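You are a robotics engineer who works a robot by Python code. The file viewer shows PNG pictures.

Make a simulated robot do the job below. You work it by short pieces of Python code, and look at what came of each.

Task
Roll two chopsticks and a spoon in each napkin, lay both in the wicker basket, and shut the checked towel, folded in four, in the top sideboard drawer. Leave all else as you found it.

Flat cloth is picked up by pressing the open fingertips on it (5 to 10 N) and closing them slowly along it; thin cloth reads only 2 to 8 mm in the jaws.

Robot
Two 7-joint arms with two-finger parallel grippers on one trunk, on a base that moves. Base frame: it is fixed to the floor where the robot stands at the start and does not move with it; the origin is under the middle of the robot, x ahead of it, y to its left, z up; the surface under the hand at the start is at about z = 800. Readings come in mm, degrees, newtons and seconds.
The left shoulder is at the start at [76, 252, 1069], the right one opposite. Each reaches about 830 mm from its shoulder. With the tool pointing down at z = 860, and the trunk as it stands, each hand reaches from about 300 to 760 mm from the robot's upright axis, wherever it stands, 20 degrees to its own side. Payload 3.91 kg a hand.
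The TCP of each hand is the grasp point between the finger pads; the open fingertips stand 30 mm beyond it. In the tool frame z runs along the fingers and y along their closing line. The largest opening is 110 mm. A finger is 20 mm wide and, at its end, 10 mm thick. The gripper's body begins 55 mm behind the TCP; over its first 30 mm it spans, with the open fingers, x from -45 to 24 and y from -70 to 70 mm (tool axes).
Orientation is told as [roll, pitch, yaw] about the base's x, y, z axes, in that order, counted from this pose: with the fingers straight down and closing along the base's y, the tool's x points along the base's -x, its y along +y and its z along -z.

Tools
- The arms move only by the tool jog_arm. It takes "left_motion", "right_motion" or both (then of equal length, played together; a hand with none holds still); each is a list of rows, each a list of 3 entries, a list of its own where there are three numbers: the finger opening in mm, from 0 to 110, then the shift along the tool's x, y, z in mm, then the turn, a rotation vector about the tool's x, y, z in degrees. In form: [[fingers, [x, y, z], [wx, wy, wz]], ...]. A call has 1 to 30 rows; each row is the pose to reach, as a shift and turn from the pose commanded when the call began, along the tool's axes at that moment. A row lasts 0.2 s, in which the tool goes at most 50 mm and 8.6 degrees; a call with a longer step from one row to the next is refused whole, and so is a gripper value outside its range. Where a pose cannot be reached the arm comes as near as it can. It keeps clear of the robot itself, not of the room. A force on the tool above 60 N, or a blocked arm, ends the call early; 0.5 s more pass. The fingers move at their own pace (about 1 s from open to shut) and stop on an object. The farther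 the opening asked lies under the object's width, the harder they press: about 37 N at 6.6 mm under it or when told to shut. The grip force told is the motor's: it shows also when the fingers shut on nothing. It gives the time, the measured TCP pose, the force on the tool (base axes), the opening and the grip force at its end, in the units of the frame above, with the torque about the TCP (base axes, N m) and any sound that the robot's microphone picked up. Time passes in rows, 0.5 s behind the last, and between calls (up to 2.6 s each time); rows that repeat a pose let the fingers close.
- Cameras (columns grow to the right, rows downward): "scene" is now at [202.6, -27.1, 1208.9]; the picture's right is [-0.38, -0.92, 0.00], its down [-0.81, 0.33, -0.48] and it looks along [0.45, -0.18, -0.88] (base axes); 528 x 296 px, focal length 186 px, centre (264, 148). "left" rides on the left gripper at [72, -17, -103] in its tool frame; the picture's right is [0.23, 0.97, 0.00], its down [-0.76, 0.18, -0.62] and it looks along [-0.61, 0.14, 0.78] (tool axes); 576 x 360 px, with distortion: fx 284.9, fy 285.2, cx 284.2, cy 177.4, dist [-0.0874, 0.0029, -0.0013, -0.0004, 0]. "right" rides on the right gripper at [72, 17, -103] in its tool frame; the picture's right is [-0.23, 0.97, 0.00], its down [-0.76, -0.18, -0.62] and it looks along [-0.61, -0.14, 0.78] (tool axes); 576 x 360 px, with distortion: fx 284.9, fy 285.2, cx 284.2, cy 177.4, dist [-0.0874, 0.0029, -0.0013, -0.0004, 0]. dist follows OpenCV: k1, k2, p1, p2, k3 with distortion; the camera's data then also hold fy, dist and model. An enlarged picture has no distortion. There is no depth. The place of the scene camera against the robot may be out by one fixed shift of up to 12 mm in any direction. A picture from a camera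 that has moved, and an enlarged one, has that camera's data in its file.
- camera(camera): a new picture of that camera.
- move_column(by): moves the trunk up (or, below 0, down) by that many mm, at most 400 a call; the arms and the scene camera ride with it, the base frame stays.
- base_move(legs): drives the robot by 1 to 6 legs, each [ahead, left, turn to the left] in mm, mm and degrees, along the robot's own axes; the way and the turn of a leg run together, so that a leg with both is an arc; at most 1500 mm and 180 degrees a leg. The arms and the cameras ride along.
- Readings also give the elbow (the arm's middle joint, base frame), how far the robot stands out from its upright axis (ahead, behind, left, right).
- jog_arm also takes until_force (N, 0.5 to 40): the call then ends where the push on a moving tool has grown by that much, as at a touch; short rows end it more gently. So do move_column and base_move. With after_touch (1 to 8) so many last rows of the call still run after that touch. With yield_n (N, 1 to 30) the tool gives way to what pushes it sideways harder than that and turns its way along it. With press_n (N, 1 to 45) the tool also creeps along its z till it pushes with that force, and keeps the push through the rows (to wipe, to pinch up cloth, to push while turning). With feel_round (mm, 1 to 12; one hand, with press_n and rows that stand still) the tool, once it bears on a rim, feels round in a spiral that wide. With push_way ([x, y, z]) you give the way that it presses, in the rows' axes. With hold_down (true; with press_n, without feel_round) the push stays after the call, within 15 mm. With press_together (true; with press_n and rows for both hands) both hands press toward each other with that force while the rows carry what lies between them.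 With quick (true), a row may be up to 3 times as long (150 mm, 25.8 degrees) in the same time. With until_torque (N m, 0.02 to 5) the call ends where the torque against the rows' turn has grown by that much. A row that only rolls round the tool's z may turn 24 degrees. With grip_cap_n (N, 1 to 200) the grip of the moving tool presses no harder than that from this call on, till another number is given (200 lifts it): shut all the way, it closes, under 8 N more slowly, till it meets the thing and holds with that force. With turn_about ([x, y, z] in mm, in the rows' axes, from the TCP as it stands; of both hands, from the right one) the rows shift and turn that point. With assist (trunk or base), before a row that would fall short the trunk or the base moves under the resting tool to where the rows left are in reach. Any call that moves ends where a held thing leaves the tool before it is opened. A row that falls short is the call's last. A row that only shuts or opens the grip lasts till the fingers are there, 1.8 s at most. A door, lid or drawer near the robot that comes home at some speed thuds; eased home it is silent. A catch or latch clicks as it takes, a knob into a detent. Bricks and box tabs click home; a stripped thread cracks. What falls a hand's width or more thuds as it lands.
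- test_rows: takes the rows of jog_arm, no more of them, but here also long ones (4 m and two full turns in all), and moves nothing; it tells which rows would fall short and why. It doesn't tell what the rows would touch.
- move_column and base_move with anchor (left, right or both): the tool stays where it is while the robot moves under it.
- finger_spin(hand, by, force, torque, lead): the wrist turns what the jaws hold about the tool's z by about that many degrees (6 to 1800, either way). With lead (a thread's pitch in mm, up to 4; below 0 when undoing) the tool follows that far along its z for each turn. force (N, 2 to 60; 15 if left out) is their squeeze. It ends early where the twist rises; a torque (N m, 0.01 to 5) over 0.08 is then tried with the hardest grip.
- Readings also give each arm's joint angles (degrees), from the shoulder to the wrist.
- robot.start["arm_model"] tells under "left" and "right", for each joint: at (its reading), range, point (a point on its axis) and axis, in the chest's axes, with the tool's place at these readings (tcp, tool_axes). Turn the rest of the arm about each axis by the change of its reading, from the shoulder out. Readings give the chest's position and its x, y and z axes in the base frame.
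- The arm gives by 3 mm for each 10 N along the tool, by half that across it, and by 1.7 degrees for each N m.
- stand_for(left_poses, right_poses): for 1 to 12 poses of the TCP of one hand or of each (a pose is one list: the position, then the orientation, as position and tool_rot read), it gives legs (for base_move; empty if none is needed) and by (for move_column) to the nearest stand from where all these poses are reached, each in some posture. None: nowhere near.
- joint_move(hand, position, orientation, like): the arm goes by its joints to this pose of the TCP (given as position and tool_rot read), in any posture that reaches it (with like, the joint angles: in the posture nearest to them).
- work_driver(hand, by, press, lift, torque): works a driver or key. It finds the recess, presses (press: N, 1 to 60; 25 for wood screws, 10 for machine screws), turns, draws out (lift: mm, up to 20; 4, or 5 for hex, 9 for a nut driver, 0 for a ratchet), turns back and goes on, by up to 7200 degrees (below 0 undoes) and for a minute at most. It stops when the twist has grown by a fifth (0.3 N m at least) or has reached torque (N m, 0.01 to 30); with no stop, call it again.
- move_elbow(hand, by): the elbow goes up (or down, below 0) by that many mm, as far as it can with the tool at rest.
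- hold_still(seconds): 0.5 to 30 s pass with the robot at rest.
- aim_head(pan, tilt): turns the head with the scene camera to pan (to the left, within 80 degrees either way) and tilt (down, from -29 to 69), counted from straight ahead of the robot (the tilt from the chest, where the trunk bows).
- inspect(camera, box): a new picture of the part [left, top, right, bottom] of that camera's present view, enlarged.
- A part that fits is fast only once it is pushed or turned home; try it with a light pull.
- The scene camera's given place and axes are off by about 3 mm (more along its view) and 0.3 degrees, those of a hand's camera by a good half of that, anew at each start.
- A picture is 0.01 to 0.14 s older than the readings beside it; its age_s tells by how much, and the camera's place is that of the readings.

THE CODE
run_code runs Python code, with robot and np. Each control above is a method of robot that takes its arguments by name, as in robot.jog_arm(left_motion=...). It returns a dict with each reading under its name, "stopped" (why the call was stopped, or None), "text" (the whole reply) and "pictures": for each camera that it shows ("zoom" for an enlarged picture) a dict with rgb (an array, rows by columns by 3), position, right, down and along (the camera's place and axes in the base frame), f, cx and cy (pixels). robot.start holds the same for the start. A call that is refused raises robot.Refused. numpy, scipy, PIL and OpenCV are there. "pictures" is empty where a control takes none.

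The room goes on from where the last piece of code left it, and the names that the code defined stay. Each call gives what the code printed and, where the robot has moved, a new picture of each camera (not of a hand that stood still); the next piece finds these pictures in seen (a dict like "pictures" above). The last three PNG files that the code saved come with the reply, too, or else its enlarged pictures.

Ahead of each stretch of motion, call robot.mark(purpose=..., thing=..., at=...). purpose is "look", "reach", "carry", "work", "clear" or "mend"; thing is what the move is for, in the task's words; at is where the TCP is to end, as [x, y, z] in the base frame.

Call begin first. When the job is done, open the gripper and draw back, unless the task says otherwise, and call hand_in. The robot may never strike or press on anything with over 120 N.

Request:
begin()

```text
The code runs in /workdir/runs/start0.
time_s: 0.0
left_position: [361.3, 60.4, 785.7]
left_tool_rot: [0.3, 0.1, 0.6]
left_ft_force: [0.0, 0.0, 0.0]
left_wrist_torque: [0.0, 0.0, 0.0]
left_gripper_width: 110.0
left_grasp_force: 0.0
left_joint angles: [98.6, 25.2, -84.8, 123.4, 69.8, -97.4, 96.5]
left_elbow: [364.9, 367.0, 948.1]
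right_position: [317.2, -295.1, 802.4]
right_tool_rot: [-0.1, 0.2, 0.3]
right_ft_force: [0.0, 0.0, 0.0]
right_wrist_torque: [0.0, 0.0, 0.0]
right_gripper_width: 110.0
right_grasp_force: 0.1
right_joint angles: [49.7, 64.1, -28.7, 143.7, 68.3, -104.7, 61.1]
right_elbow: [149.2, -544.9, 926.0]
trunk travel left (down, up): [-332.0, 182.0]
robot x, y, heading: [0.4, 1.5, -0.2]
stands out: [440.0, 310.0, 420.0, 620.0]
chest position: [59.0, -0.1, 1079.5]
chest axes: [[0.8496, 0.0, -0.5275], [0.0, 1.0, 0.0], [0.5275, 0.0, 0.8496]]
head pan, tilt: [-22.5, 61.1]
at 0 s; pictures: scene, right, left
```

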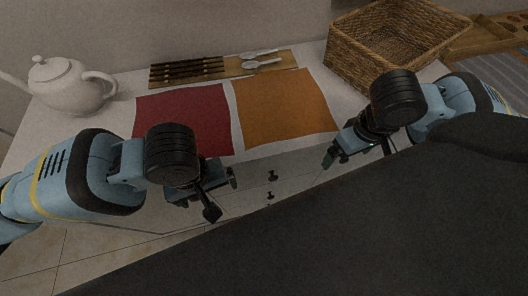

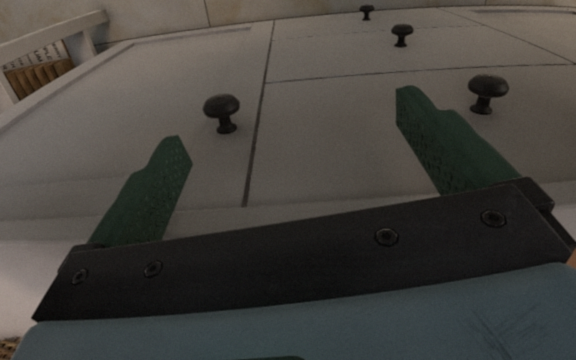

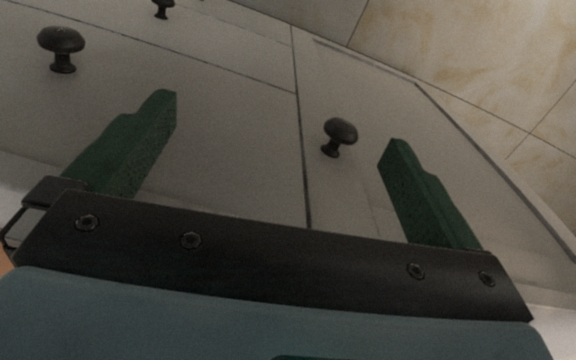

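```python
import json, os
from PIL import Image
s=robot.start
print(s.keys())
for k,v in s.items():
    if k not in('pictures','text'): print(k,v)
for c,p in s['pictures'].items():
    print(c,{k:v for k,v in p.items() if k!='rgb'})
r=robot.inspect(camera='scene',box=[110,30,350,170])
print(r['text'])
r=robot.inspect(camera='scene',box=[300,0,528,140])
r=robot.inspect(camera='scene',box=[150,120,390,260])
```

```text
dict_keys(['stopped', 'text', 'time_s', 'left_position', 'left_tool_rot', 'left_ft_force', 'left_wrist_torque', 'left_gripper_width', 'left_grasp_force', 'left_joint angles', 'left_elbow', 'right_position', 'right_tool_rot', 'right_ft_force', 'right_wrist_torque', 'right_gripper_width', 'right_grasp_force', 'right_joint angles', 'right_elbow', 'trunk travel left (down, up)', 'robot x, y, heading', 'stands out', 'chest position', 'chest axes', 'head pan, tilt', 'pictures', 'arm_model'])
stopped None
time_s 0.0
left_position [361.3, 60.4, 785.7]
left_tool_rot [0.3, 0.1, 0.6]
left_ft_force [0.0, 0.0, 0.0]
left_wrist_torque [0.0, 0.0, 0.0]
left_gripper_width 110.0
left_grasp_force 0.0
left_joint angles [98.6, 25.2, -84.8, 123.4, 69.8, -97.4, 96.5]
left_elbow [364.9, 367.0, 948.1]
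right_position [317.2, -295.1, 802.4]
right_tool_rot [-0.1, 0.2, 0.3]
right_ft_force [0.0, 0.0, 0.0]
right_wrist_torque [0.0, 0.0, 0.0]
right_gripper_width 110.0
right_grasp_force 0.1
right_joint angles [49.7, 64.1, -28.7, 143.7, 68.3, -104.7, 61.1]
right_elbow [149.2, -544.9, 926.0]
trunk travel left (down, up) [-332.0, 182.0]
robot x, y, heading [0.4, 1.5, -0.2]
stands out [440.0, 310.0, 420.0, 620.0]
chest position [59.0, -0.1, 1079.5]
chest axes [[0.8496, 0.0, -0.5275], [0.0, 1.0, 0.0], [0.5275, 0.0, 0.8496]]
head pan, tilt [-22.5, 61.1]
arm_model {'left': {'at': [98.61, 25.24, -84.85, 123.37, 69.85, -97.43, 96.46], 'range': [[-66.0, 170.0], [-23.0, 147.0], [-147.0, 147.0], [2.0, 144.0], [-164.0, 164.0], [-115.0, 115.0], [-172.0, 172.0]], 'point': [[20.0, 182.0, 0.0], [20.0, 252.0, 0.0], [109.3, 294.6, 13.5], [329.8, 366.9, 49.6], [344.0, 265.7, 60.7], [312.1, 59.5, 71.7], [341.0, 59.8, 24.9]], 'axis': [[0.0, -1.0, 0.0], [-0.1496, 0.0, 0.9887], [-0.8944, -0.4264, -0.1354], [0.1869, -0.0812, -0.979], [0.1526, 0.9869, -0.0528], [-0.8466, 0.103, -0.5221], [-0.5253, -0.0044, 0.8509]], 'slides': [False, False, False, False, False, False, False], 'tcp': [411.9, 60.3, -89.9], 'tool_axes': [[-0.8509, -0.0096, -0.5253], [-0.0105, 0.9999, -0.0013], [0.5253, 0.0044, -0.8509]]}, 'right': {'at': [49.66, 64.08, -28.7, 143.71, 68.28, -104.71, 61.05], 'range': [[-66.0, 170.0], [-23.0, 147.0], [-147.0, 147.0], [2.0, 144.0], [-164.0, 164.0], [-115.0, 115.0], [-172.0, 172.0]], 'point': [[20.0, -182.0, 0.0], [20.0, -252.0, 0.0], [53.3, -341.8, -28.3], [157.8, -545.0, -82.5], [211.2, -472.4, -33.1], [266.0, -295.0, 62.7], [294.8, -295.1, 15.8]], 'axis': [[0.0, -1.0, 0.0], [-0.6473, 0.0, -0.7622], [0.3332, -0.8994, -0.283], [-0.2905, -0.3835, 0.8767], [0.2623, 0.8492, 0.4584], [0.7474, -0.4792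, 0.4601], [0.5238, -0.001, -0.8518]], 'slides': [False, False, False, False, False, False, False], 'tcp': [365.5, -295.2, -99.2], 'tool_axes': [[-0.8518, -0.0054, -0.5238], [-0.0041, 1.0, -0.0037], [0.5238, -0.001, -0.8518]]}}
scene {'position': array([ 202.6,  -27.1, 1208.9]), 'right': array([-0.3821, -0.9241,  0.    ]), 'down': array([-0.809 ,  0.3345, -0.4834]), 'along': array([ 0.4467, -0.1847, -0.8754]), 'f': 186.4, 'cx': 264.0, 'cy': 148.0, 'age_s': 0.027}
right {'position': array([ 245.6, -279.2,  905.8]), 'right': array([ 0.2223,  0.975 , -0.0025]), 'down': array([ 0.7664, -0.173 ,  0.6187]), 'along': array([ 0.6027, -0.1395, -0.7856]), 'f': 284.9, 'cx': 284.2, 'cy': 177.4, 'fy': 285.2, 'dist': array([-0.0874,  0.0029, -0.0013, -0.0004,  0.    ]), 'model': 'radial', 'age_s': 0.025}
left {'position': array([289. ,  41.6, 888.9]), 'right': array([-0.2363,  0.9717,  0.0052]), 'down': array([0.7627, 0.1821, 0.6205]), 'along': array([ 0.6021,  0.1506, -0.7842]), 'f': 284.9, 'cx': 284.2, 'cy': 177.4, 'fy': 285.2, 'dist': array([-0.0874,  0.0029, -0.0013, -0.0004,  0.    ]), 'model': 'radial', 'age_s': 0.039}
2.11 times; it has an f, cx and cy of its own
at 0 s; pictures: 002_zoom.png, 003_zoom.png, 004_zoom.png
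```

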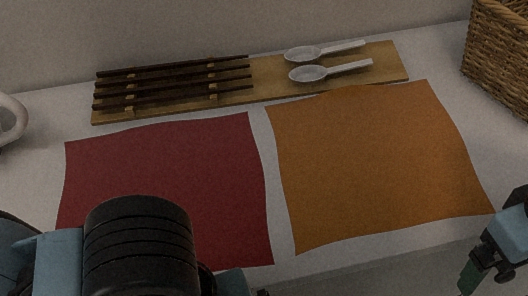

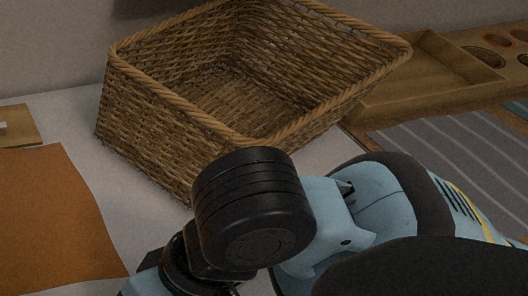

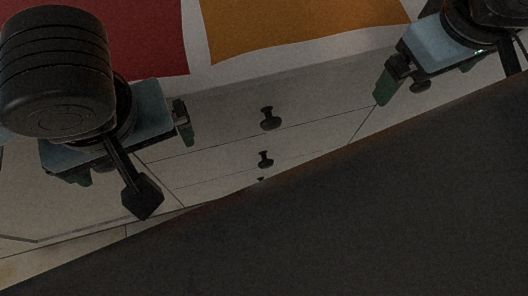

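```python
S0=robot.start['pictures']['scene']
robot.mark(purpose='look',thing='checked towel',at=[317,-295,802])
r=robot.aim_head(pan=-65,tilt=35)
print(r['text'])
S1=robot.camera(camera='scene')['pictures']['scene']
Image.fromarray(S1['rgb']).resize((1584,888),Image.LANCZOS).save('a.png')
```

```text
time_s: 1.5
left_position: [361.3, 60.4, 785.7]
left_tool_rot: [0.3, 0.1, 0.6]
left_ft_force: [0.0, 0.0, 0.1]
left_wrist_torque: [0.0, 0.0, 0.01]
left_gripper_width: 110.0
left_grasp_force: 0.0
left_joint angles: [98.6, 25.2, -84.8, 123.4, 69.8, -97.4, 96.5]
left_elbow: [364.9, 367.0, 948.1]
right_position: [317.2, -295.1, 802.4]
right_tool_rot: [-0.1, 0.2, 0.3]
right_ft_force: [0.1, 0.1, 0.0]
right_wrist_torque: [-0.01, 0.02, 0.0]
right_gripper_width: 110.0
right_grasp_force: 0.0
right_joint angles: [49.7, 64.1, -28.7, 143.7, 68.3, -104.7, 61.1]
right_elbow: [149.2, -544.9, 926.0]
trunk travel left (down, up): [-332.0, 182.0]
robot x, y, heading: [0.4, 1.5, -0.2]
stands out: [440.0, 310.0, 420.0, 620.0]
chest position: [59.0, -0.1, 1079.5]
chest axes: [[0.8496, 0.0, -0.5275], [0.0, 1.0, 0.0], [0.5275, 0.0, 0.8496]]
head pan, tilt: [-65.1, 35.1]
at 1 s; pictures: scene, a.png
```

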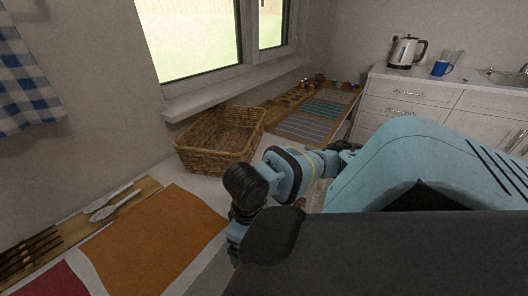

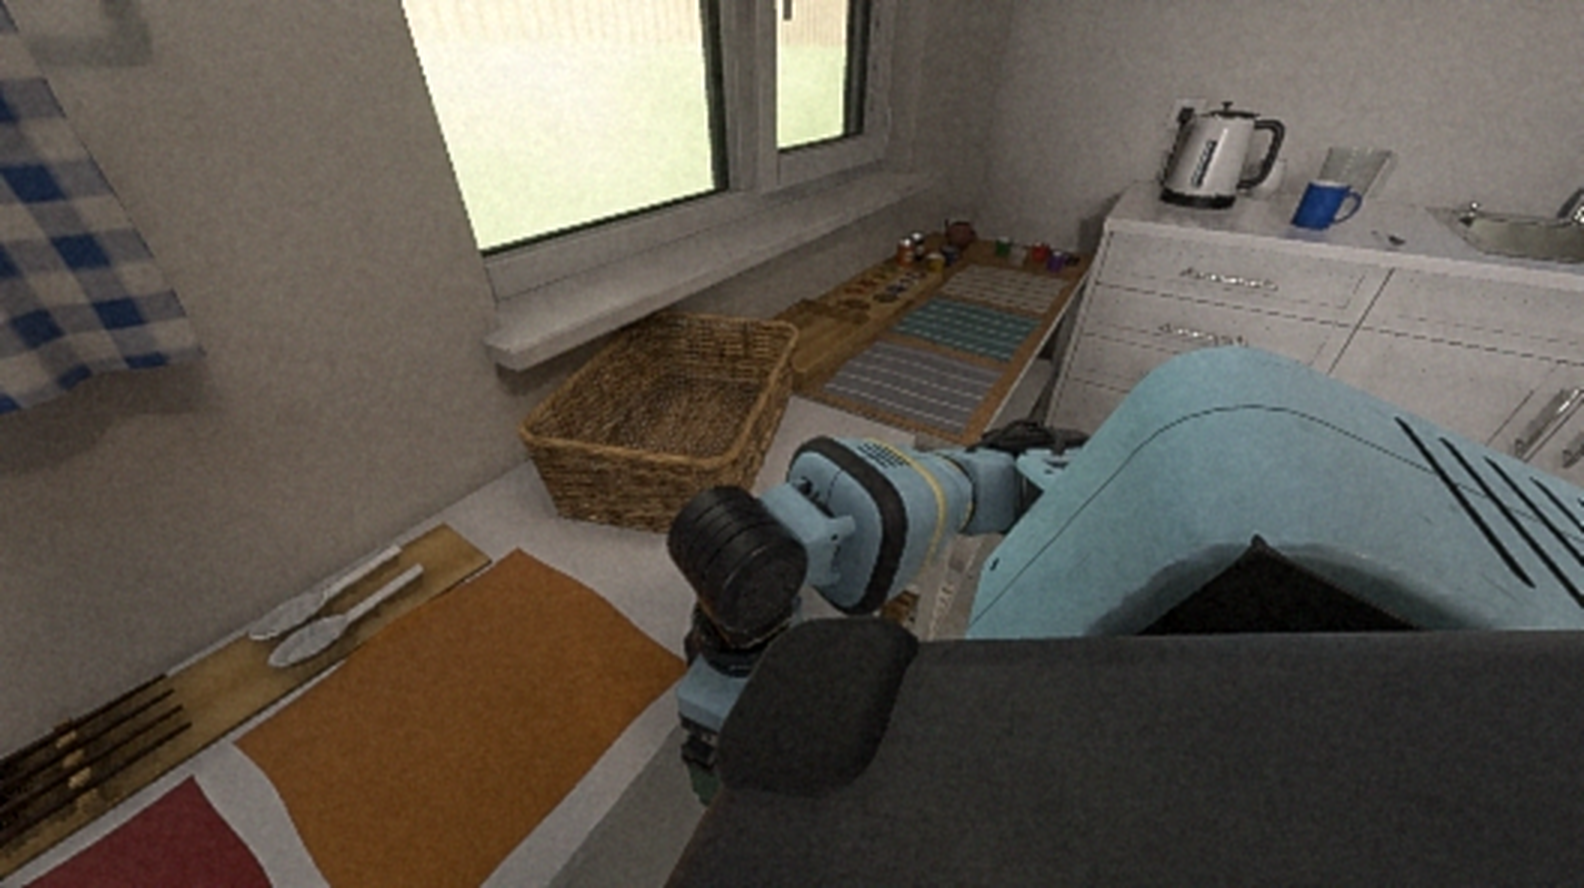

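```python
r=robot.aim_head(pan=-8,tilt=12)
S2=robot.camera(camera='scene')['pictures']['scene']
print({k:v for k,v in S2.items() if k!='rgb'})
Image.fromarray(S2['rgb']).resize((1584,888),Image.LANCZOS).save('a.png')
```

```text
{'position': array([ 240.8,  -14.6, 1289.2]), 'right': array([-0.1398, -0.9902,  0.    ]), 'down': array([-0.2072,  0.0293, -0.9779]), 'along': array([ 0.9683, -0.1367, -0.2093]), 'f': 186.4, 'cx': 264.0, 'cy': 148.0, 'age_s': 0.035}
at 3 s; pictures: scene, a.png
```

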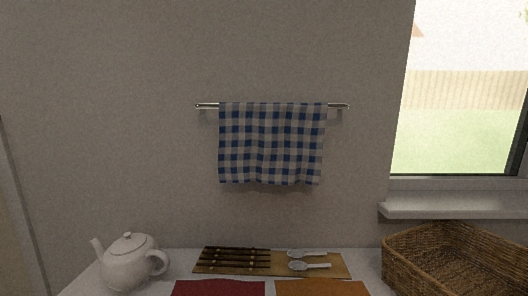

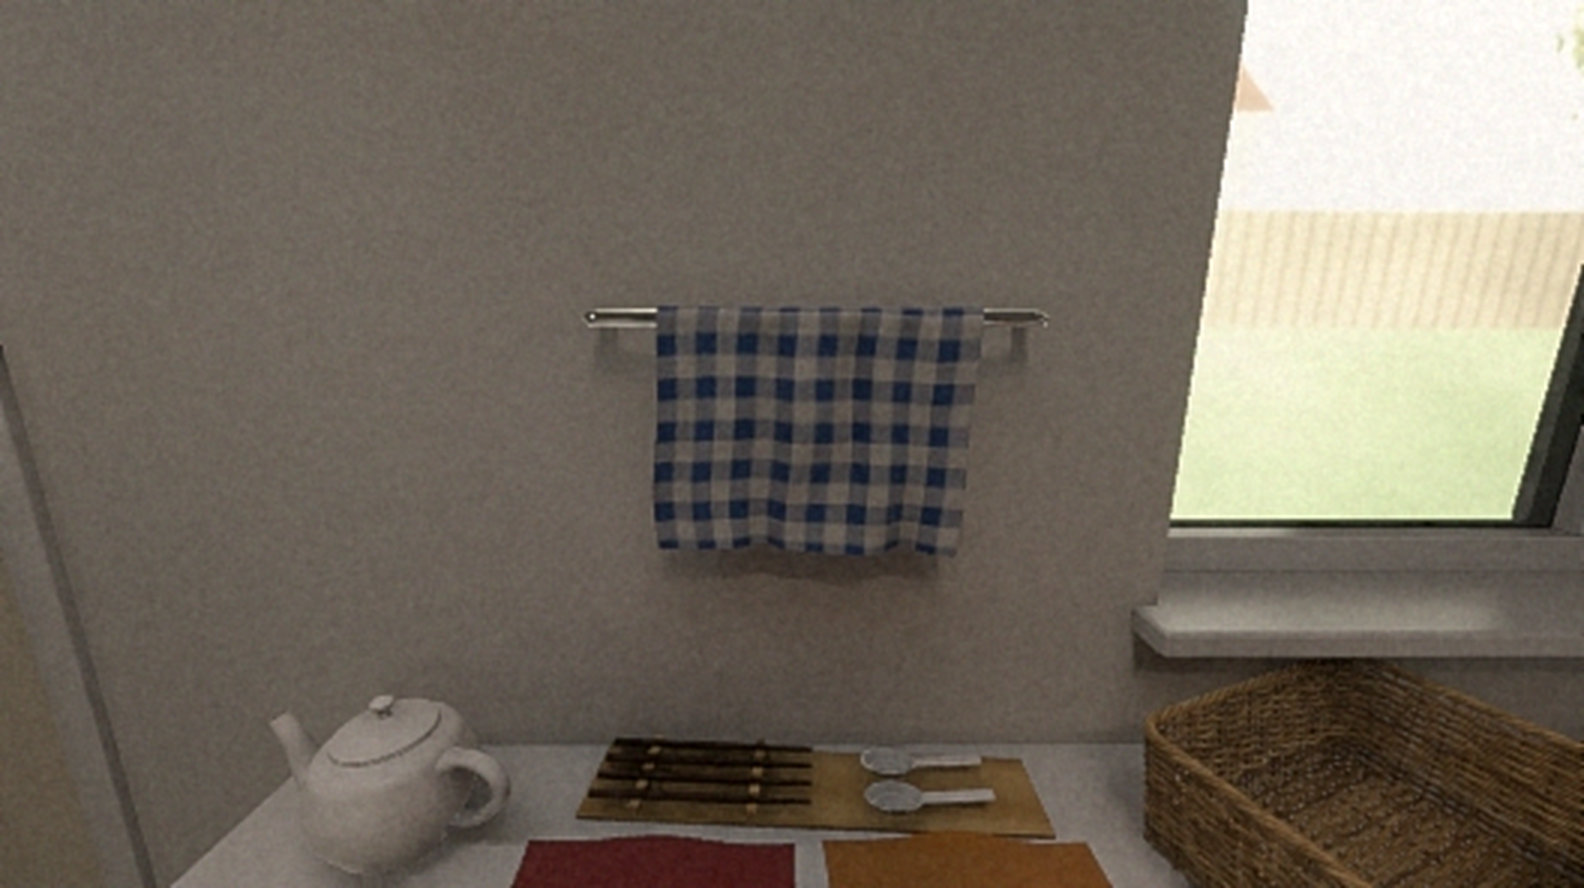

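```python
import cv2
from scipy.spatial.transform import Rotation as Rot
def ray(P,u,v):
    if 'dist' in P and P.get('dist') is not None:
        K=np.array([[P['f'],0,P['cx']],[0,P.get('fy',P['f']),P['cy']],[0,0,1.]])
        x,y=cv2.undistortPoints(np.array([[[u,v]]],float),K,np.array(P['dist'],float))[0,0]
    else:
        x=(u-P['cx'])/P['f'];y=(v-P['cy'])/P.get('fy',P['f'])
    d=np.array(P['along'])+x*np.array(P['right'])+y*np.array(P['down'])
    return np.array(P['position'],float),d/np.linalg.norm(d)
def onz(P,u,v,z):
    o,d=ray(P,u,v);return o+d*(z-o[2])/d[2]
def onplane(P,u,v,p0,n):
    o,d=ray(P,u,v);return o+d*np.dot(np.array(p0)-o,n)/np.dot(d,n)
def proj(P,X):
    d=np.array(X,float)-P['position']
    x=d@P['right']/(d@P['along']);y=d@P['down']/(d@P['along'])
    if P.get('dist') is not None:
        k1,k2,p1,p2,k3=P['dist'];r2=x*x+y*y;c=1+k1*r2+k2*r2*r2+k3*r2**3
        x,y=x*c+2*p1*x*y+p2*(r2+2*x*x),y*c+p1*(r2+2*y*y)+2*p2*x*y
    return np.array([P['cx']+P['f']*x,P['cy']+P.get('fy',P['f'])*y])
def tri(*obs):
    A=np.zeros((3,3));b=np.zeros(3);rs=[]
    for P,u,v in obs:
        o,d=ray(P,u,v);M=np.eye(3)-np.outer(d,d);A+=M;b+=M@o;rs.append((o,M))
    X=np.linalg.solve(A,b)
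    return X.round(1),[round(float(np.linalg.norm(M@(X-o))),1) for o,M in rs]
def zoom(cam,box,name=None,sc=2,gain=1.0):
    P=robot.inspect(camera=cam,box=box)['pictures']['zoom']
    if name: show(P,name,sc,gain)
    return P
def show(P,name,sc=2,gain=1.0):
    a=np.clip(P['rgb'].astype(float)*gain,0,255).astype(np.uint8)
    Image.fromarray(a).resize((a.shape[1]*sc,a.shape[0]*sc),Image.BICUBIC).save(name)
np.set_printoptions(suppress=True,precision=1)
Z2a=zoom('scene',[180,90,360,195],'a.png',2,1.5)
Z2b=zoom('scene',[180,200,360,296],'b.png',2,1.5)
print({k:v for k,v in Z2a.items() if k!='rgb'})
print({k:v for k,v in Z2b.items() if k!='rgb'})
print(os.listdir('.'))
```

```text
{'position': array([ 240.8,  -14.6, 1289.2]), 'right': array([-0.1, -1. ,  0. ]), 'down': array([-0.2,  0. , -1. ]), 'along': array([ 1. , -0.1, -0.2]), 'f': 525.5, 'cx': 247.1, 'cy': 163.5, 'age_s': 0.035}
{'position': array([ 240.8,  -14.6, 1289.2]), 'right': array([-0.1, -1. ,  0. ]), 'down': array([-0.2,  0. , -1. ]), 'along': array([ 1. , -0.1, -0.2]), 'f': 546.8, 'cx': 246.4, 'cy': -138.1, 'age_s': 0.035}
['now.json', '.link', '.new', 'a.png', '.mark', '.shown', 'printed.txt', 'pics', 'b.png']
at 3 s; pictures: a.png, b.png
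```

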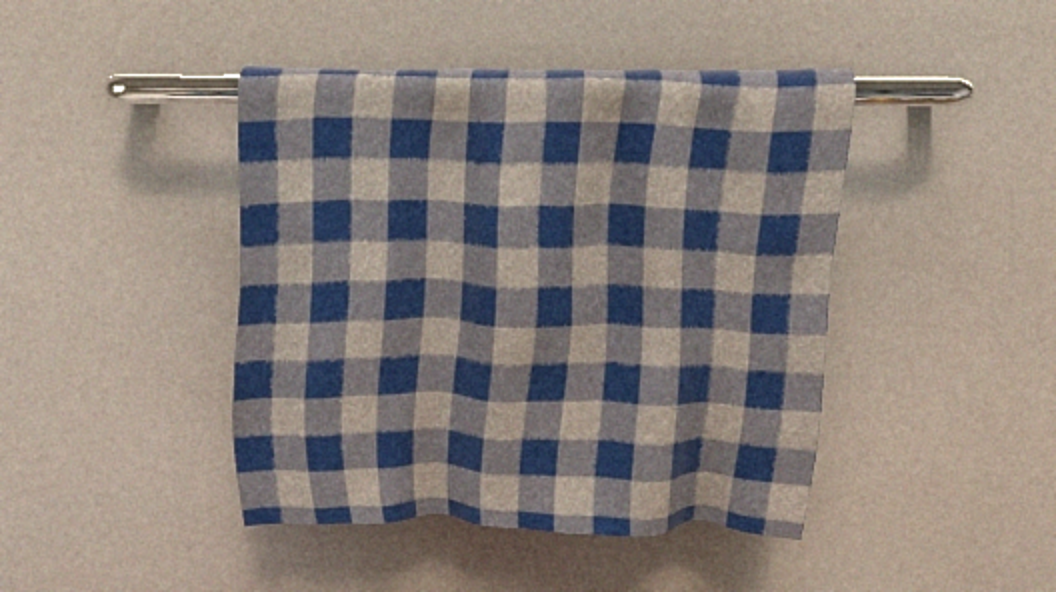

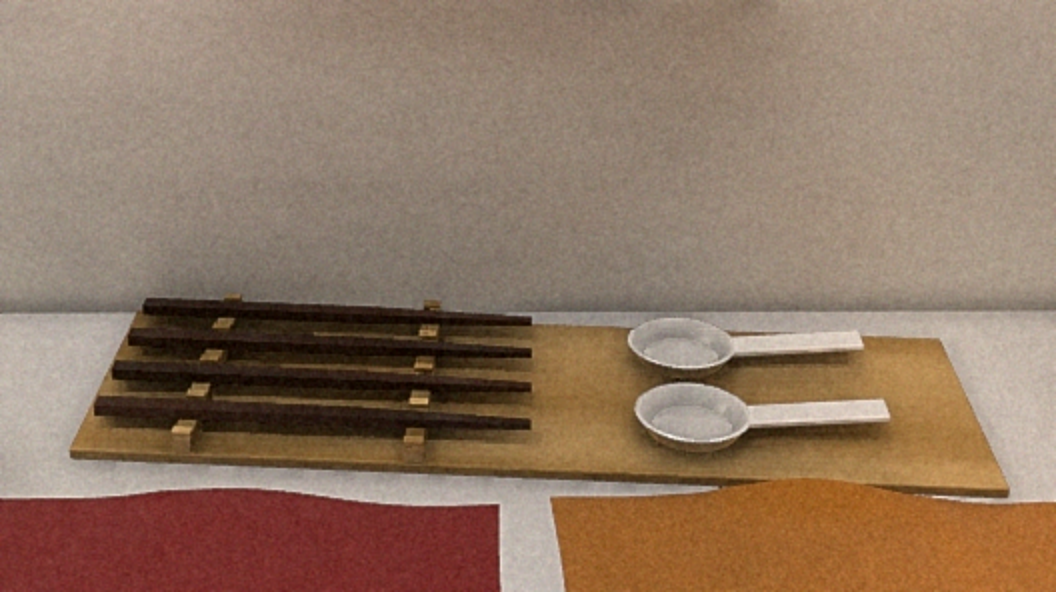

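```python
np.set_printoptions(suppress=True,precision=3)
Z2c=zoom('scene',[60,210,240,296])
Z2d=zoom('scene',[350,196,528,296])
Z2e=zoom('scene',[185,236,275,286])
Z2f=zoom('scene',[270,236,360,286])
robot.mark(purpose='look',thing='napkins',at=[361,60,786])
r=robot.aim_head(pan=-8,tilt=52)
S3=robot.camera(camera='scene')['pictures']['scene']
print({k:v for k,v in S3.items() if k!='rgb'})
show(S3,'a.png',3,1.4)
```

```text
{'position': array([ 218.5,  -11.5, 1221.1]), 'right': array([-0.14, -0.99,  0.  ]), 'down': array([-0.78 ,  0.11 , -0.616]), 'along': array([ 0.61 , -0.086, -0.788]), 'f': 186.4, 'cx': 264.0, 'cy': 148.0, 'age_s': 0.035}
at 5 s; pictures: scene, a.png
```

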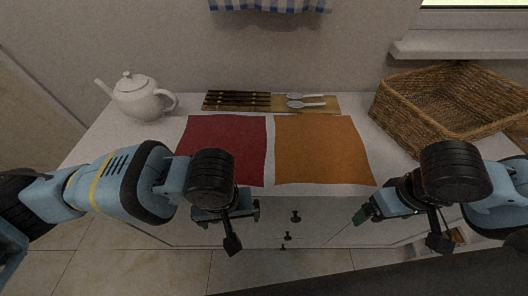

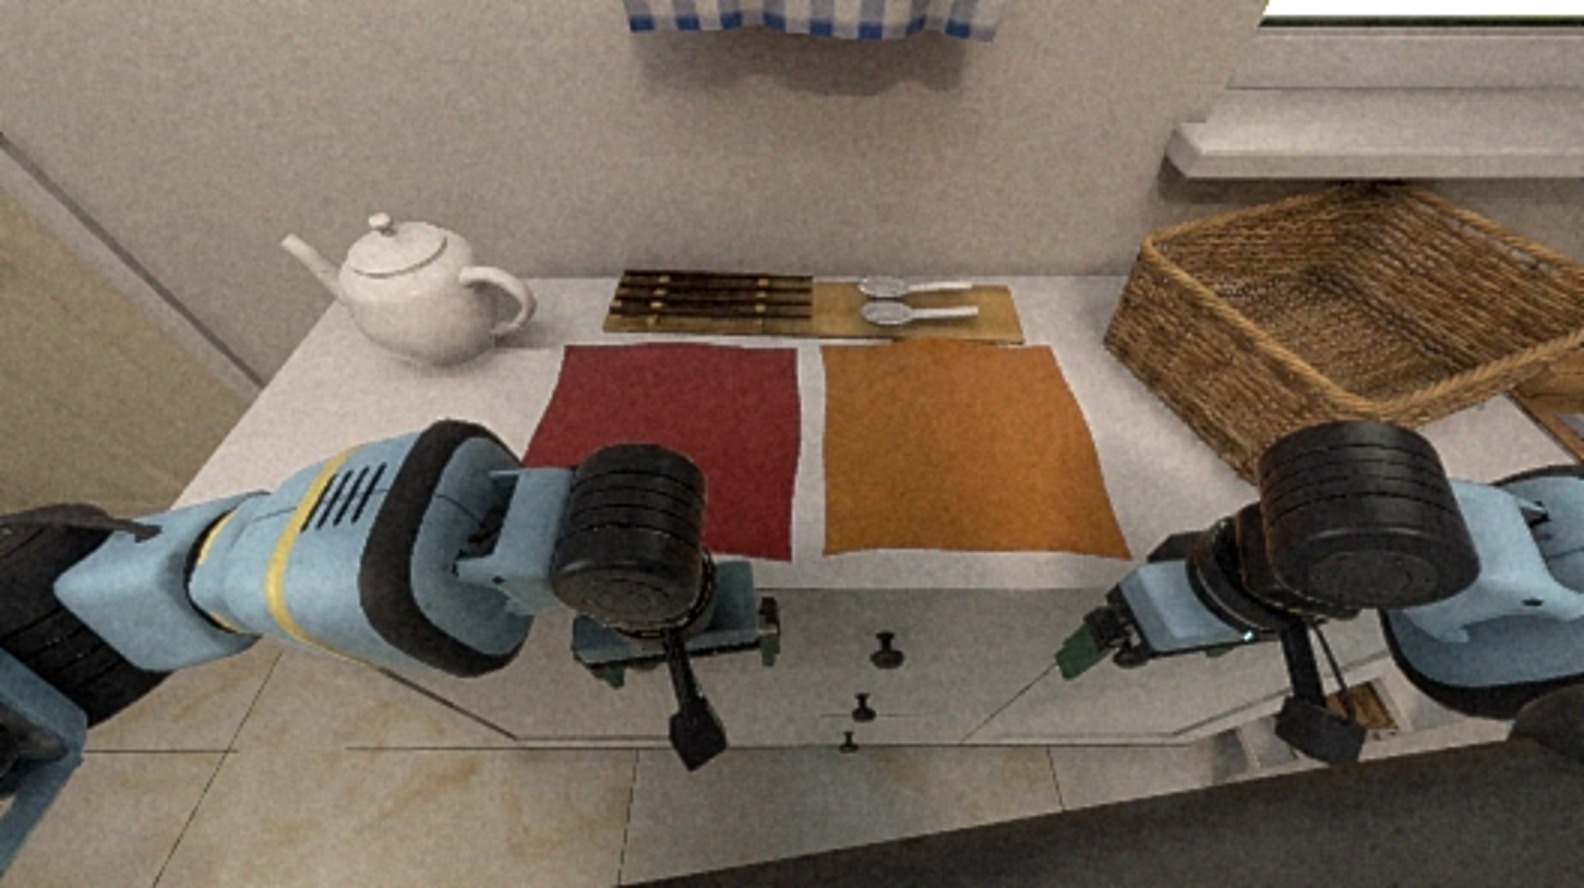

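```python
Z3e=zoom('scene',[192,78,282,128],'a.png',2,1.5)
Z3f=zoom('scene',[270,78,360,128],'b.png',2,1.5)
Z3g=zoom('scene',[165,100,385,224],'c.png',2,1.5)
```

```text
at 5 s; pictures: a.png, b.png, c.png
```

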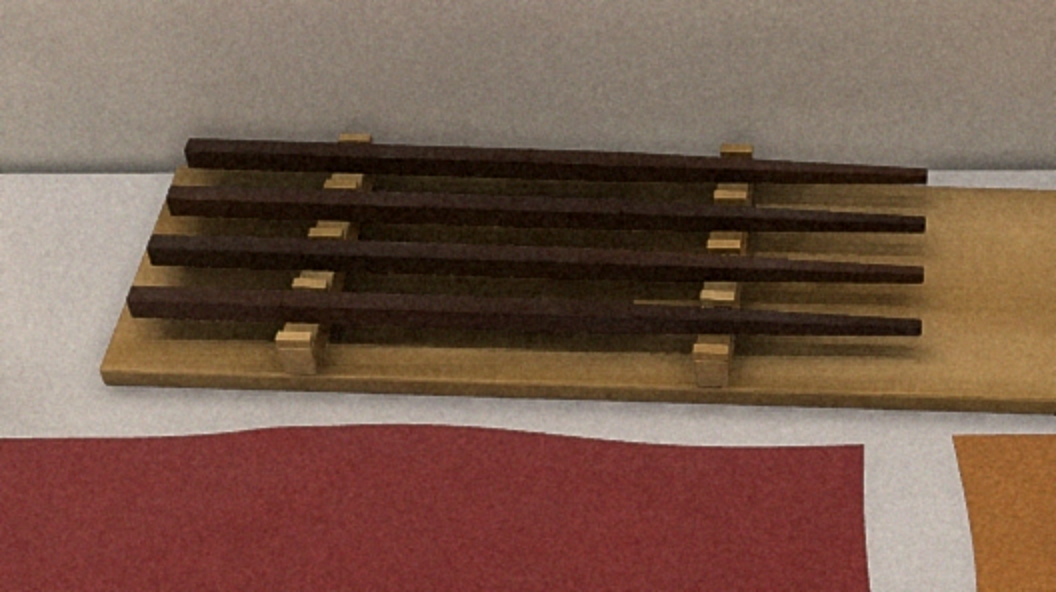

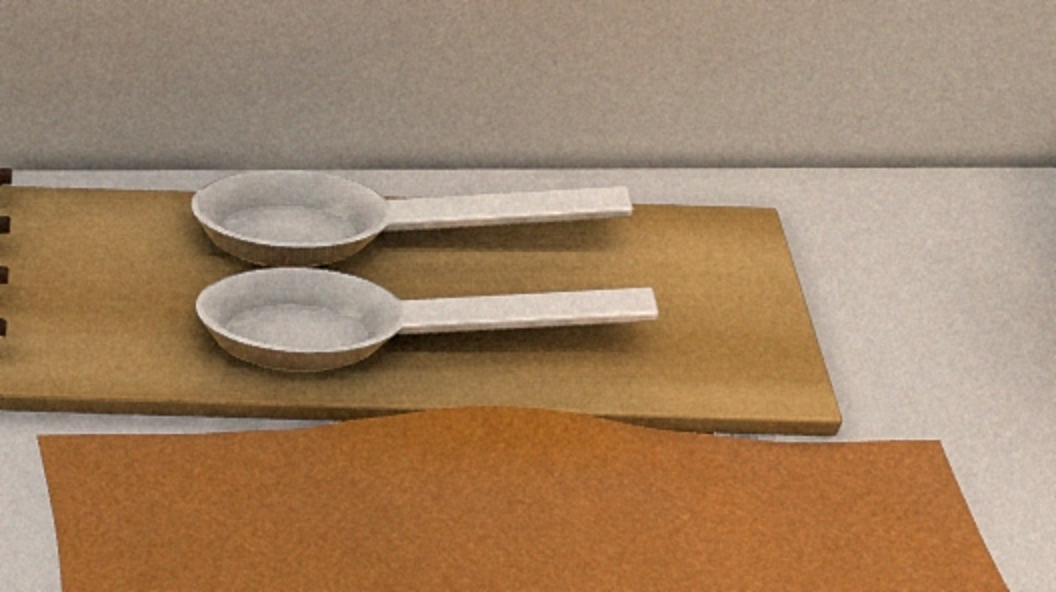

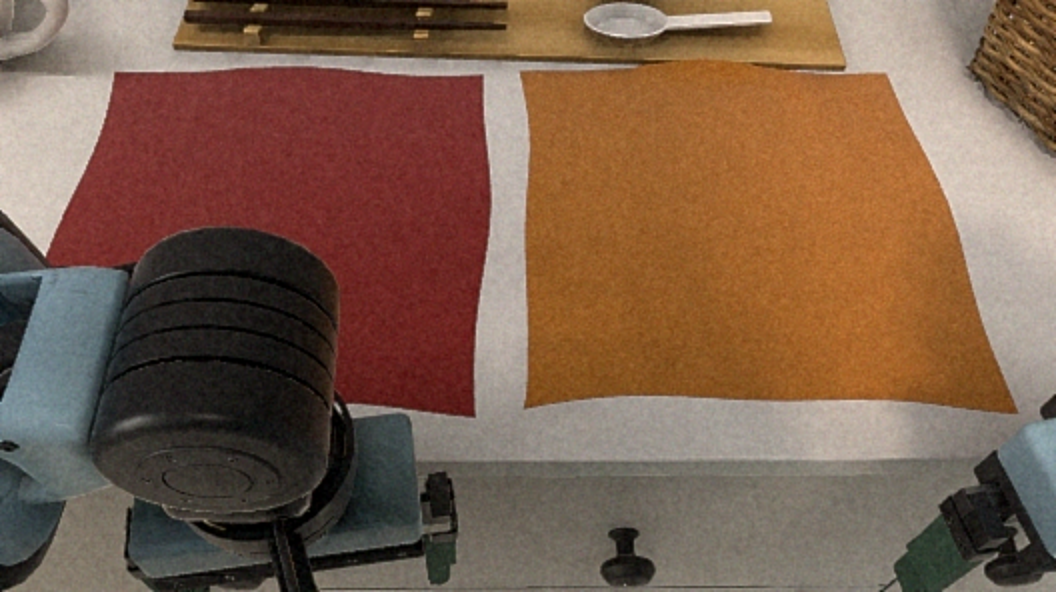

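```python
show(Z2e,'a.png',2,1.5);show(Z2f,'b.png',2,1.5)
Z3h=zoom('scene',[200,0,340,79],'c.png',2,1.5)
```

```text
at 5 s; pictures: a.png, b.png, c.png
```

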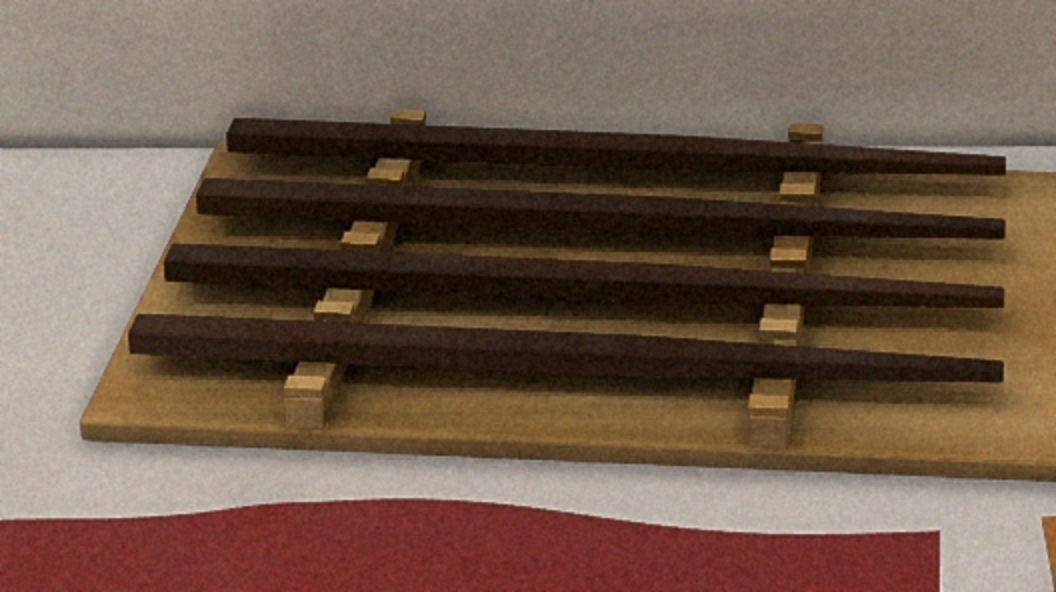

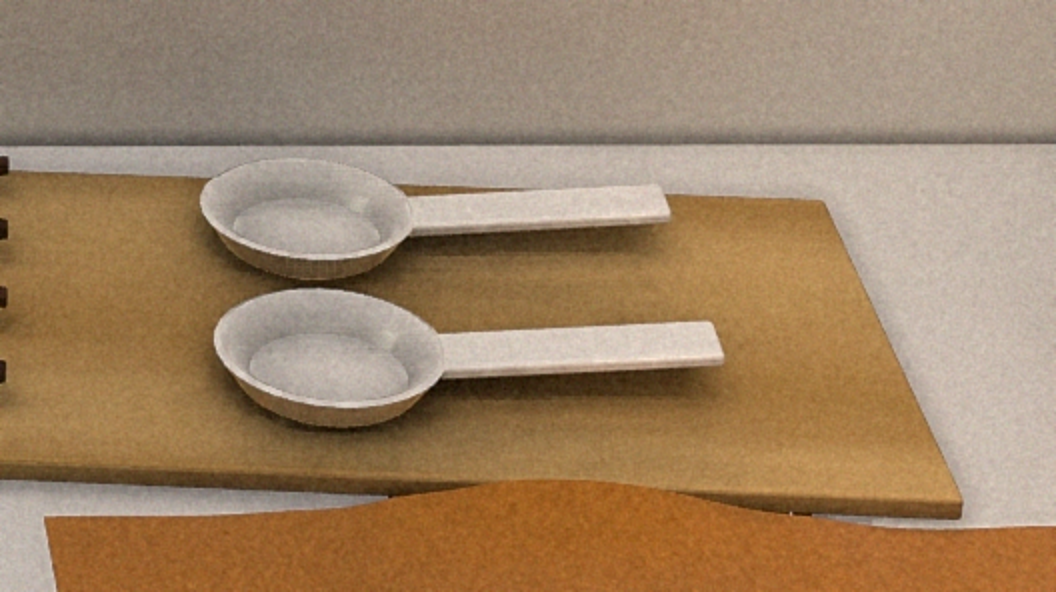

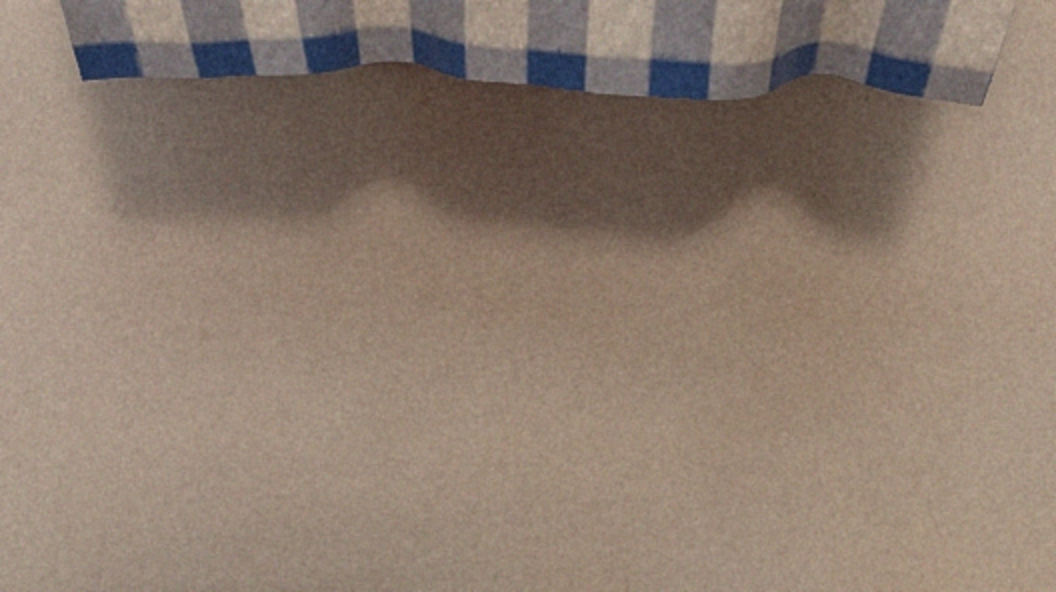

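```python
def T(*obs): # pixel coords in 2x shown images
    return tri(*[(P,(u-0.5)/2,(v-0.5)/2) for P,u,v in obs])
def OZ(P,u,v,z,sc=2): return onz(P,(u-(sc-1)/2)/sc,(v-(sc-1)/2)/sc,z).round(1)
print('red far right',T((Z3e,864,444),(Z2e,940,531)))
print('orange far left',T((Z3e,953,435),(Z2e,1042,516)), T((Z3f,38,435),(Z2f,44,517)))
print('board near left top',T((Z3e,102,371),(Z2e,81,423)))
print('board near right top',T((Z3f,841,422),(Z2f,962,502)),' bottom',T((Z3f,840,434),(Z2f,961,518)))
print('board far right top',T((Z3f,777,208),(Z2f,823,200)))
print('chop tips',T((Z3e,921,320),(Z2e,1003,362)),T((Z3e,927,169),(Z2e,1005,157)))
print('chop butts',T((Z3e,134,287),(Z2e,137,315)),T((Z3e,191,139),(Z2e,235,118)))
print('spoon end',T((Z3f,657,313),(Z2f,724,358)),T((Z3f,632,210),(Z2f,670,216)))
print('towel corners',T((Z3h,82,80),(Z2a,245,525)),T((Z3h,983,105),(Z2a,802,540)))
```

```text
red far right (array([701.1, -84. , 779.6]), [1.2, 1.2])
orange far left (array([ 702.9, -111.1,  778.2]), [1.2, 1.2]) (array([ 701.1, -110.6,  779.9]), [1.3, 1.3])
board near left top (array([766.4, 142.1, 779.2]), [1.2, 1.2])
board near right top (array([ 663. , -341.5,  790.1]), [1.4, 1.4])  bottom (array([ 659.7, -339.8,  788.7]), [1.8, 1.8])
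board far right top (array([ 762.3, -360.6,  790.6]), [1.6, 1.6])
chop tips (array([ 728.8, -105.1,  801.1]), [1.1, 1.1]) (array([ 802. , -118.7,  801.2]), [1.3, 1.3])
chop butts (array([781.2, 128.9, 797.9]), [1.5, 1.5]) (array([855.2, 114.7, 798.2]), [1.3, 1.3])
spoon end (array([ 692.8, -290.5,  811.8]), [1.2, 1.2]) (array([ 740.9, -299.6,  811.6]), [1.4, 1.4])
towel corners (array([ 788.5,   43.9, 1065.5]), [0.7, 0.7]) (array([ 735.2, -250.1, 1061.9]), [0.7, 0.7])
at 5 s; pictures: none, as the robot has not moved
```

```python
zt=785
a=OZ(Z3e,0,173,zt);b=OZ(Z3f,1050,166,zt);print('wall',a,b,np.degrees(np.arctan2(a[0]-b[0],a[1]-b[1])))
a=OZ(Z3g,470,461,zt);b=OZ(Z3g,980,459,zt);print('front',a,b,np.degrees(np.arctan2(a[0]-b[0],a[1]-b[1])))
L0=robot.camera(camera='left')['pictures']['left'];R0=robot.camera(camera='right')['pictures']['right']
show(L0,'a.png',2,1.5);show(R0,'b.png',2,1.5)
Z3k=zoom('scene',[230,180,370,259],'c.png',2,1.7)
```

```text
wall [864.7 178.8 785. ] [ 777.8 -464.5  785. ] 7.693214899386362
front [406.  -34.9 785. ] [ 370.3 -296.4  785. ] 7.7739655612925755
at 5 s; pictures: a.png, b.png, c.png
```

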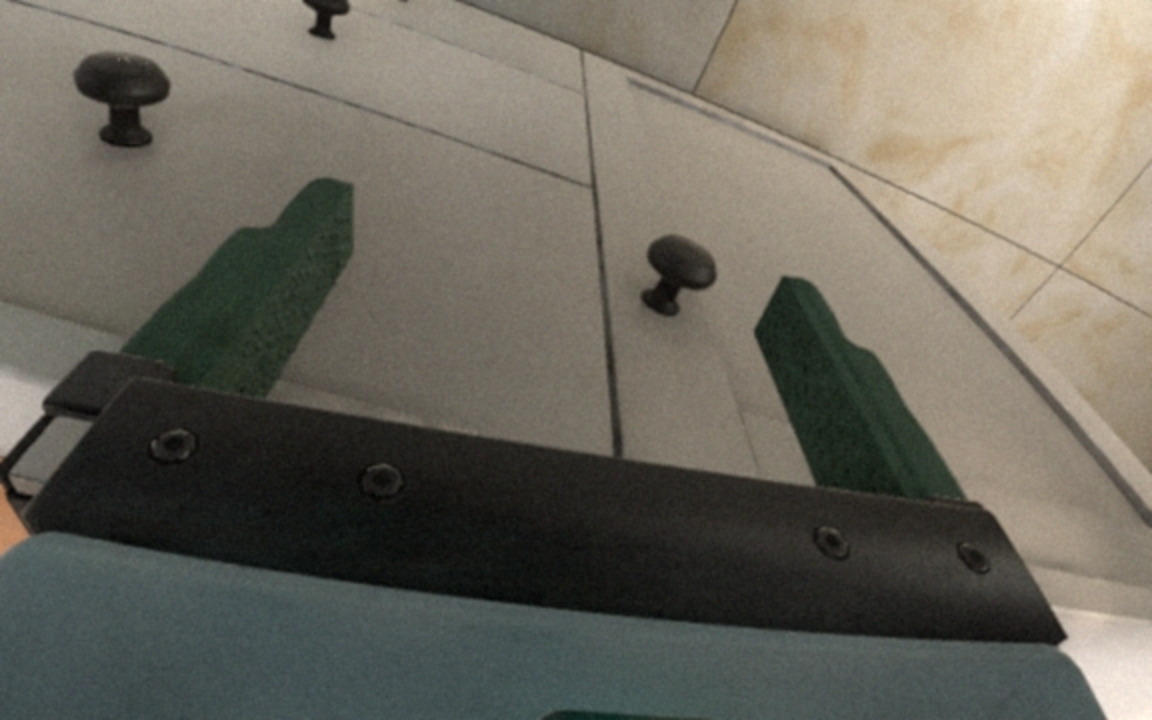

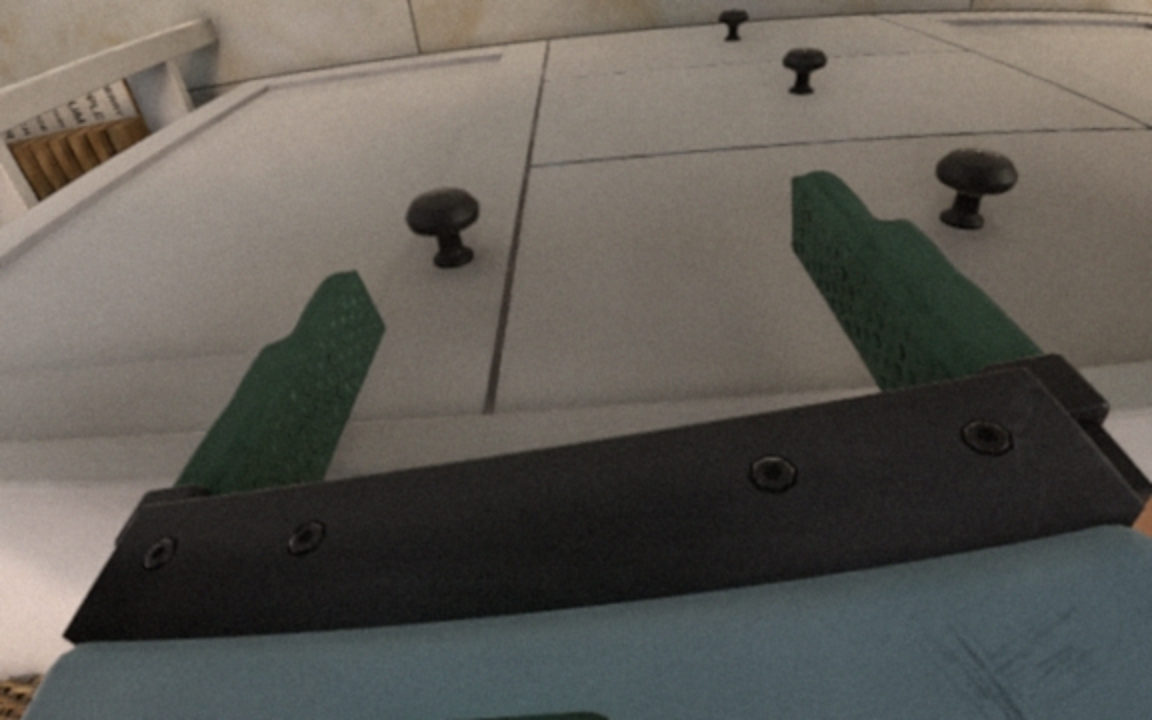

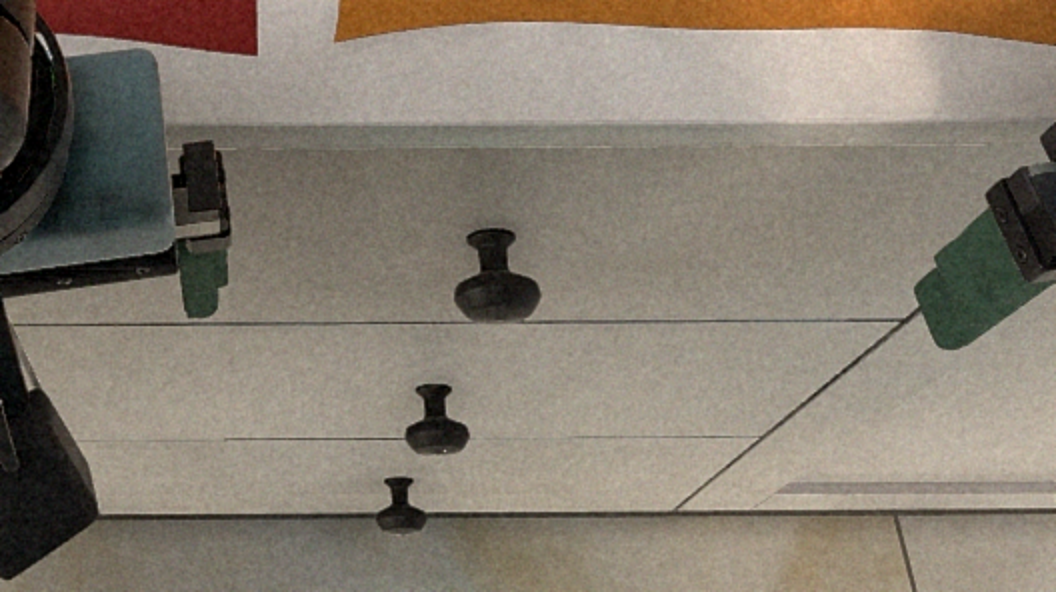

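```python
TH=np.radians(-7.75)
RW=Rot.from_rotvec([0,0,TH]).as_matrix()   # table frame (u,v,z) -> base
def W(p): return RW@np.array(p,float)
def U(p): return (RW.T@np.array(p,float)).round(1)
k=T((L0,122,80),(R0,977,172));print('knob hands',k,U(k[0]))
k=T((L0,122,80),(R0,977,172),(Z3k,497,296));print('knob 3',k,U(k[0]))
k=T((L0,125,136),(R0,962,217));print('knob foot',k,U(k[0]))
print(proj(Z3k,T((L0,122,80),(R0,977,172))[0])*2,proj(Z3k,k[0])*2)
k=T((L0,593,187),(R0,1147,128));print('drawer low left',k,U(k[0]))
k=T((R0,531,166),(Z3k,905,320));print('drawer low right',k,U(k[0]))
zt=785
print('wall',U(OZ(Z3e,0,173,zt)),U(OZ(Z3f,1050,166,zt)),'front',U(OZ(Z3g,470,461,zt)))
for n,pts in dict(red=[(115,72),(483,75),(475,417)],orange=[(520,71),(886,73),(1018,413),(525,408)]).items():
    print(n,[U(OZ(Z3g,u,v,zt+1)) for u,v in pts])
for n,p in dict(bnl=[766.4,142.1,779],bnr=[663,-341.5,790],bfr=[762.3,-360.6,790],t1=[728.8,-105.1,801],t4=[802,-118.7,801],b1=[781.2,128.9,798],b4=[855.2,114.7,798],tl=[788.5,43.9,1065.5],tr=[735.2,-250.1,1062]).items(): print(n,U(p))
print('table left',U(OZ(S3,345,280,zt,3)),U(OZ(S3,175,505,zt,3)),'right',U(OZ(S3,1505,395,zt,3)))
print('basket foot',U(OZ(S3,1105,345,zt,3)),U(OZ(S3,1260,487,zt,3)))
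print('teapot',U(OZ(S3,440,345,zt+15,3)),U(OZ(S3,535,305,zt+70,3)))
```

```text
knob hands (array([ 371.2, -116.8,  661.1]), [0.3, 0.3]) [383.6 -65.7 661.1]
knob 3 (array([ 371.9, -121. ,  662.8]), [4.3, 3.5, 6.8]) [384.8 -69.7 662.8]
knob foot (array([ 394.2, -119.8,  660.6]), [0.7, 0.7]) [406.8 -65.5 660.6]
[471.385 310.259] [465.174 250.823]
drawer low left (array([422.1,  91.7, 537. ]), [0.3, 0.3]) [405.9 147.8 537. ]
drawer low right (array([ 365.4, -332. ,  555.2]), [2.8, 2.8]) [ 406.8 -279.7  555.2]
wall [832.7 293.8 785. ] [ 833.3 -355.4  785. ] front [407.   20.2 785. ]
red [array([703.3, 275.6, 786. ]), array([698.8,  10.6, 786. ]), array([431.3,  17.5, 786. ])]
orange [array([702.9, -16.1, 786. ]), array([ 699.5, -279.2,  786. ]), array([ 432.2, -272.7,  786. ]), array([436.4,  -9.3, 786. ])]
bnl [740.2 244.2 779. ]
bnr [ 703. -249.  790.]
bfr [ 804.  -254.5  790. ]
t1 [736.3  -5.9 801. ]
t4 [810.7  -9.5 801. ]
b1 [756.7 233.1 798. ]
b4 [831.9 229.  798. ]
tl [ 775.4  149.8 1065.5]
tr [ 762.2 -148.7 1062. ]
table left [830.8 591.1 785. ] [492.  580.9 785. ] right [ 622.5 -741.4  785. ]
basket foot [ 702.9 -343.1  785. ] [ 506.8 -419.9  785. ]
teapot [689.8 407.8 800. ] [688.8 282.2 855. ]
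at 5 s; pictures: none, as the robot has not moved
```

```python
show(Z2c,'a.png',2,1.5)
Z3c=zoom('scene',[80,60,210,133],'b.png',2,1.5)
Z3d=zoom('scene',[350,55,528,165],'c.png',2,1.6)
```

```text
at 5 s; pictures: a.png, b.png, c.png
```

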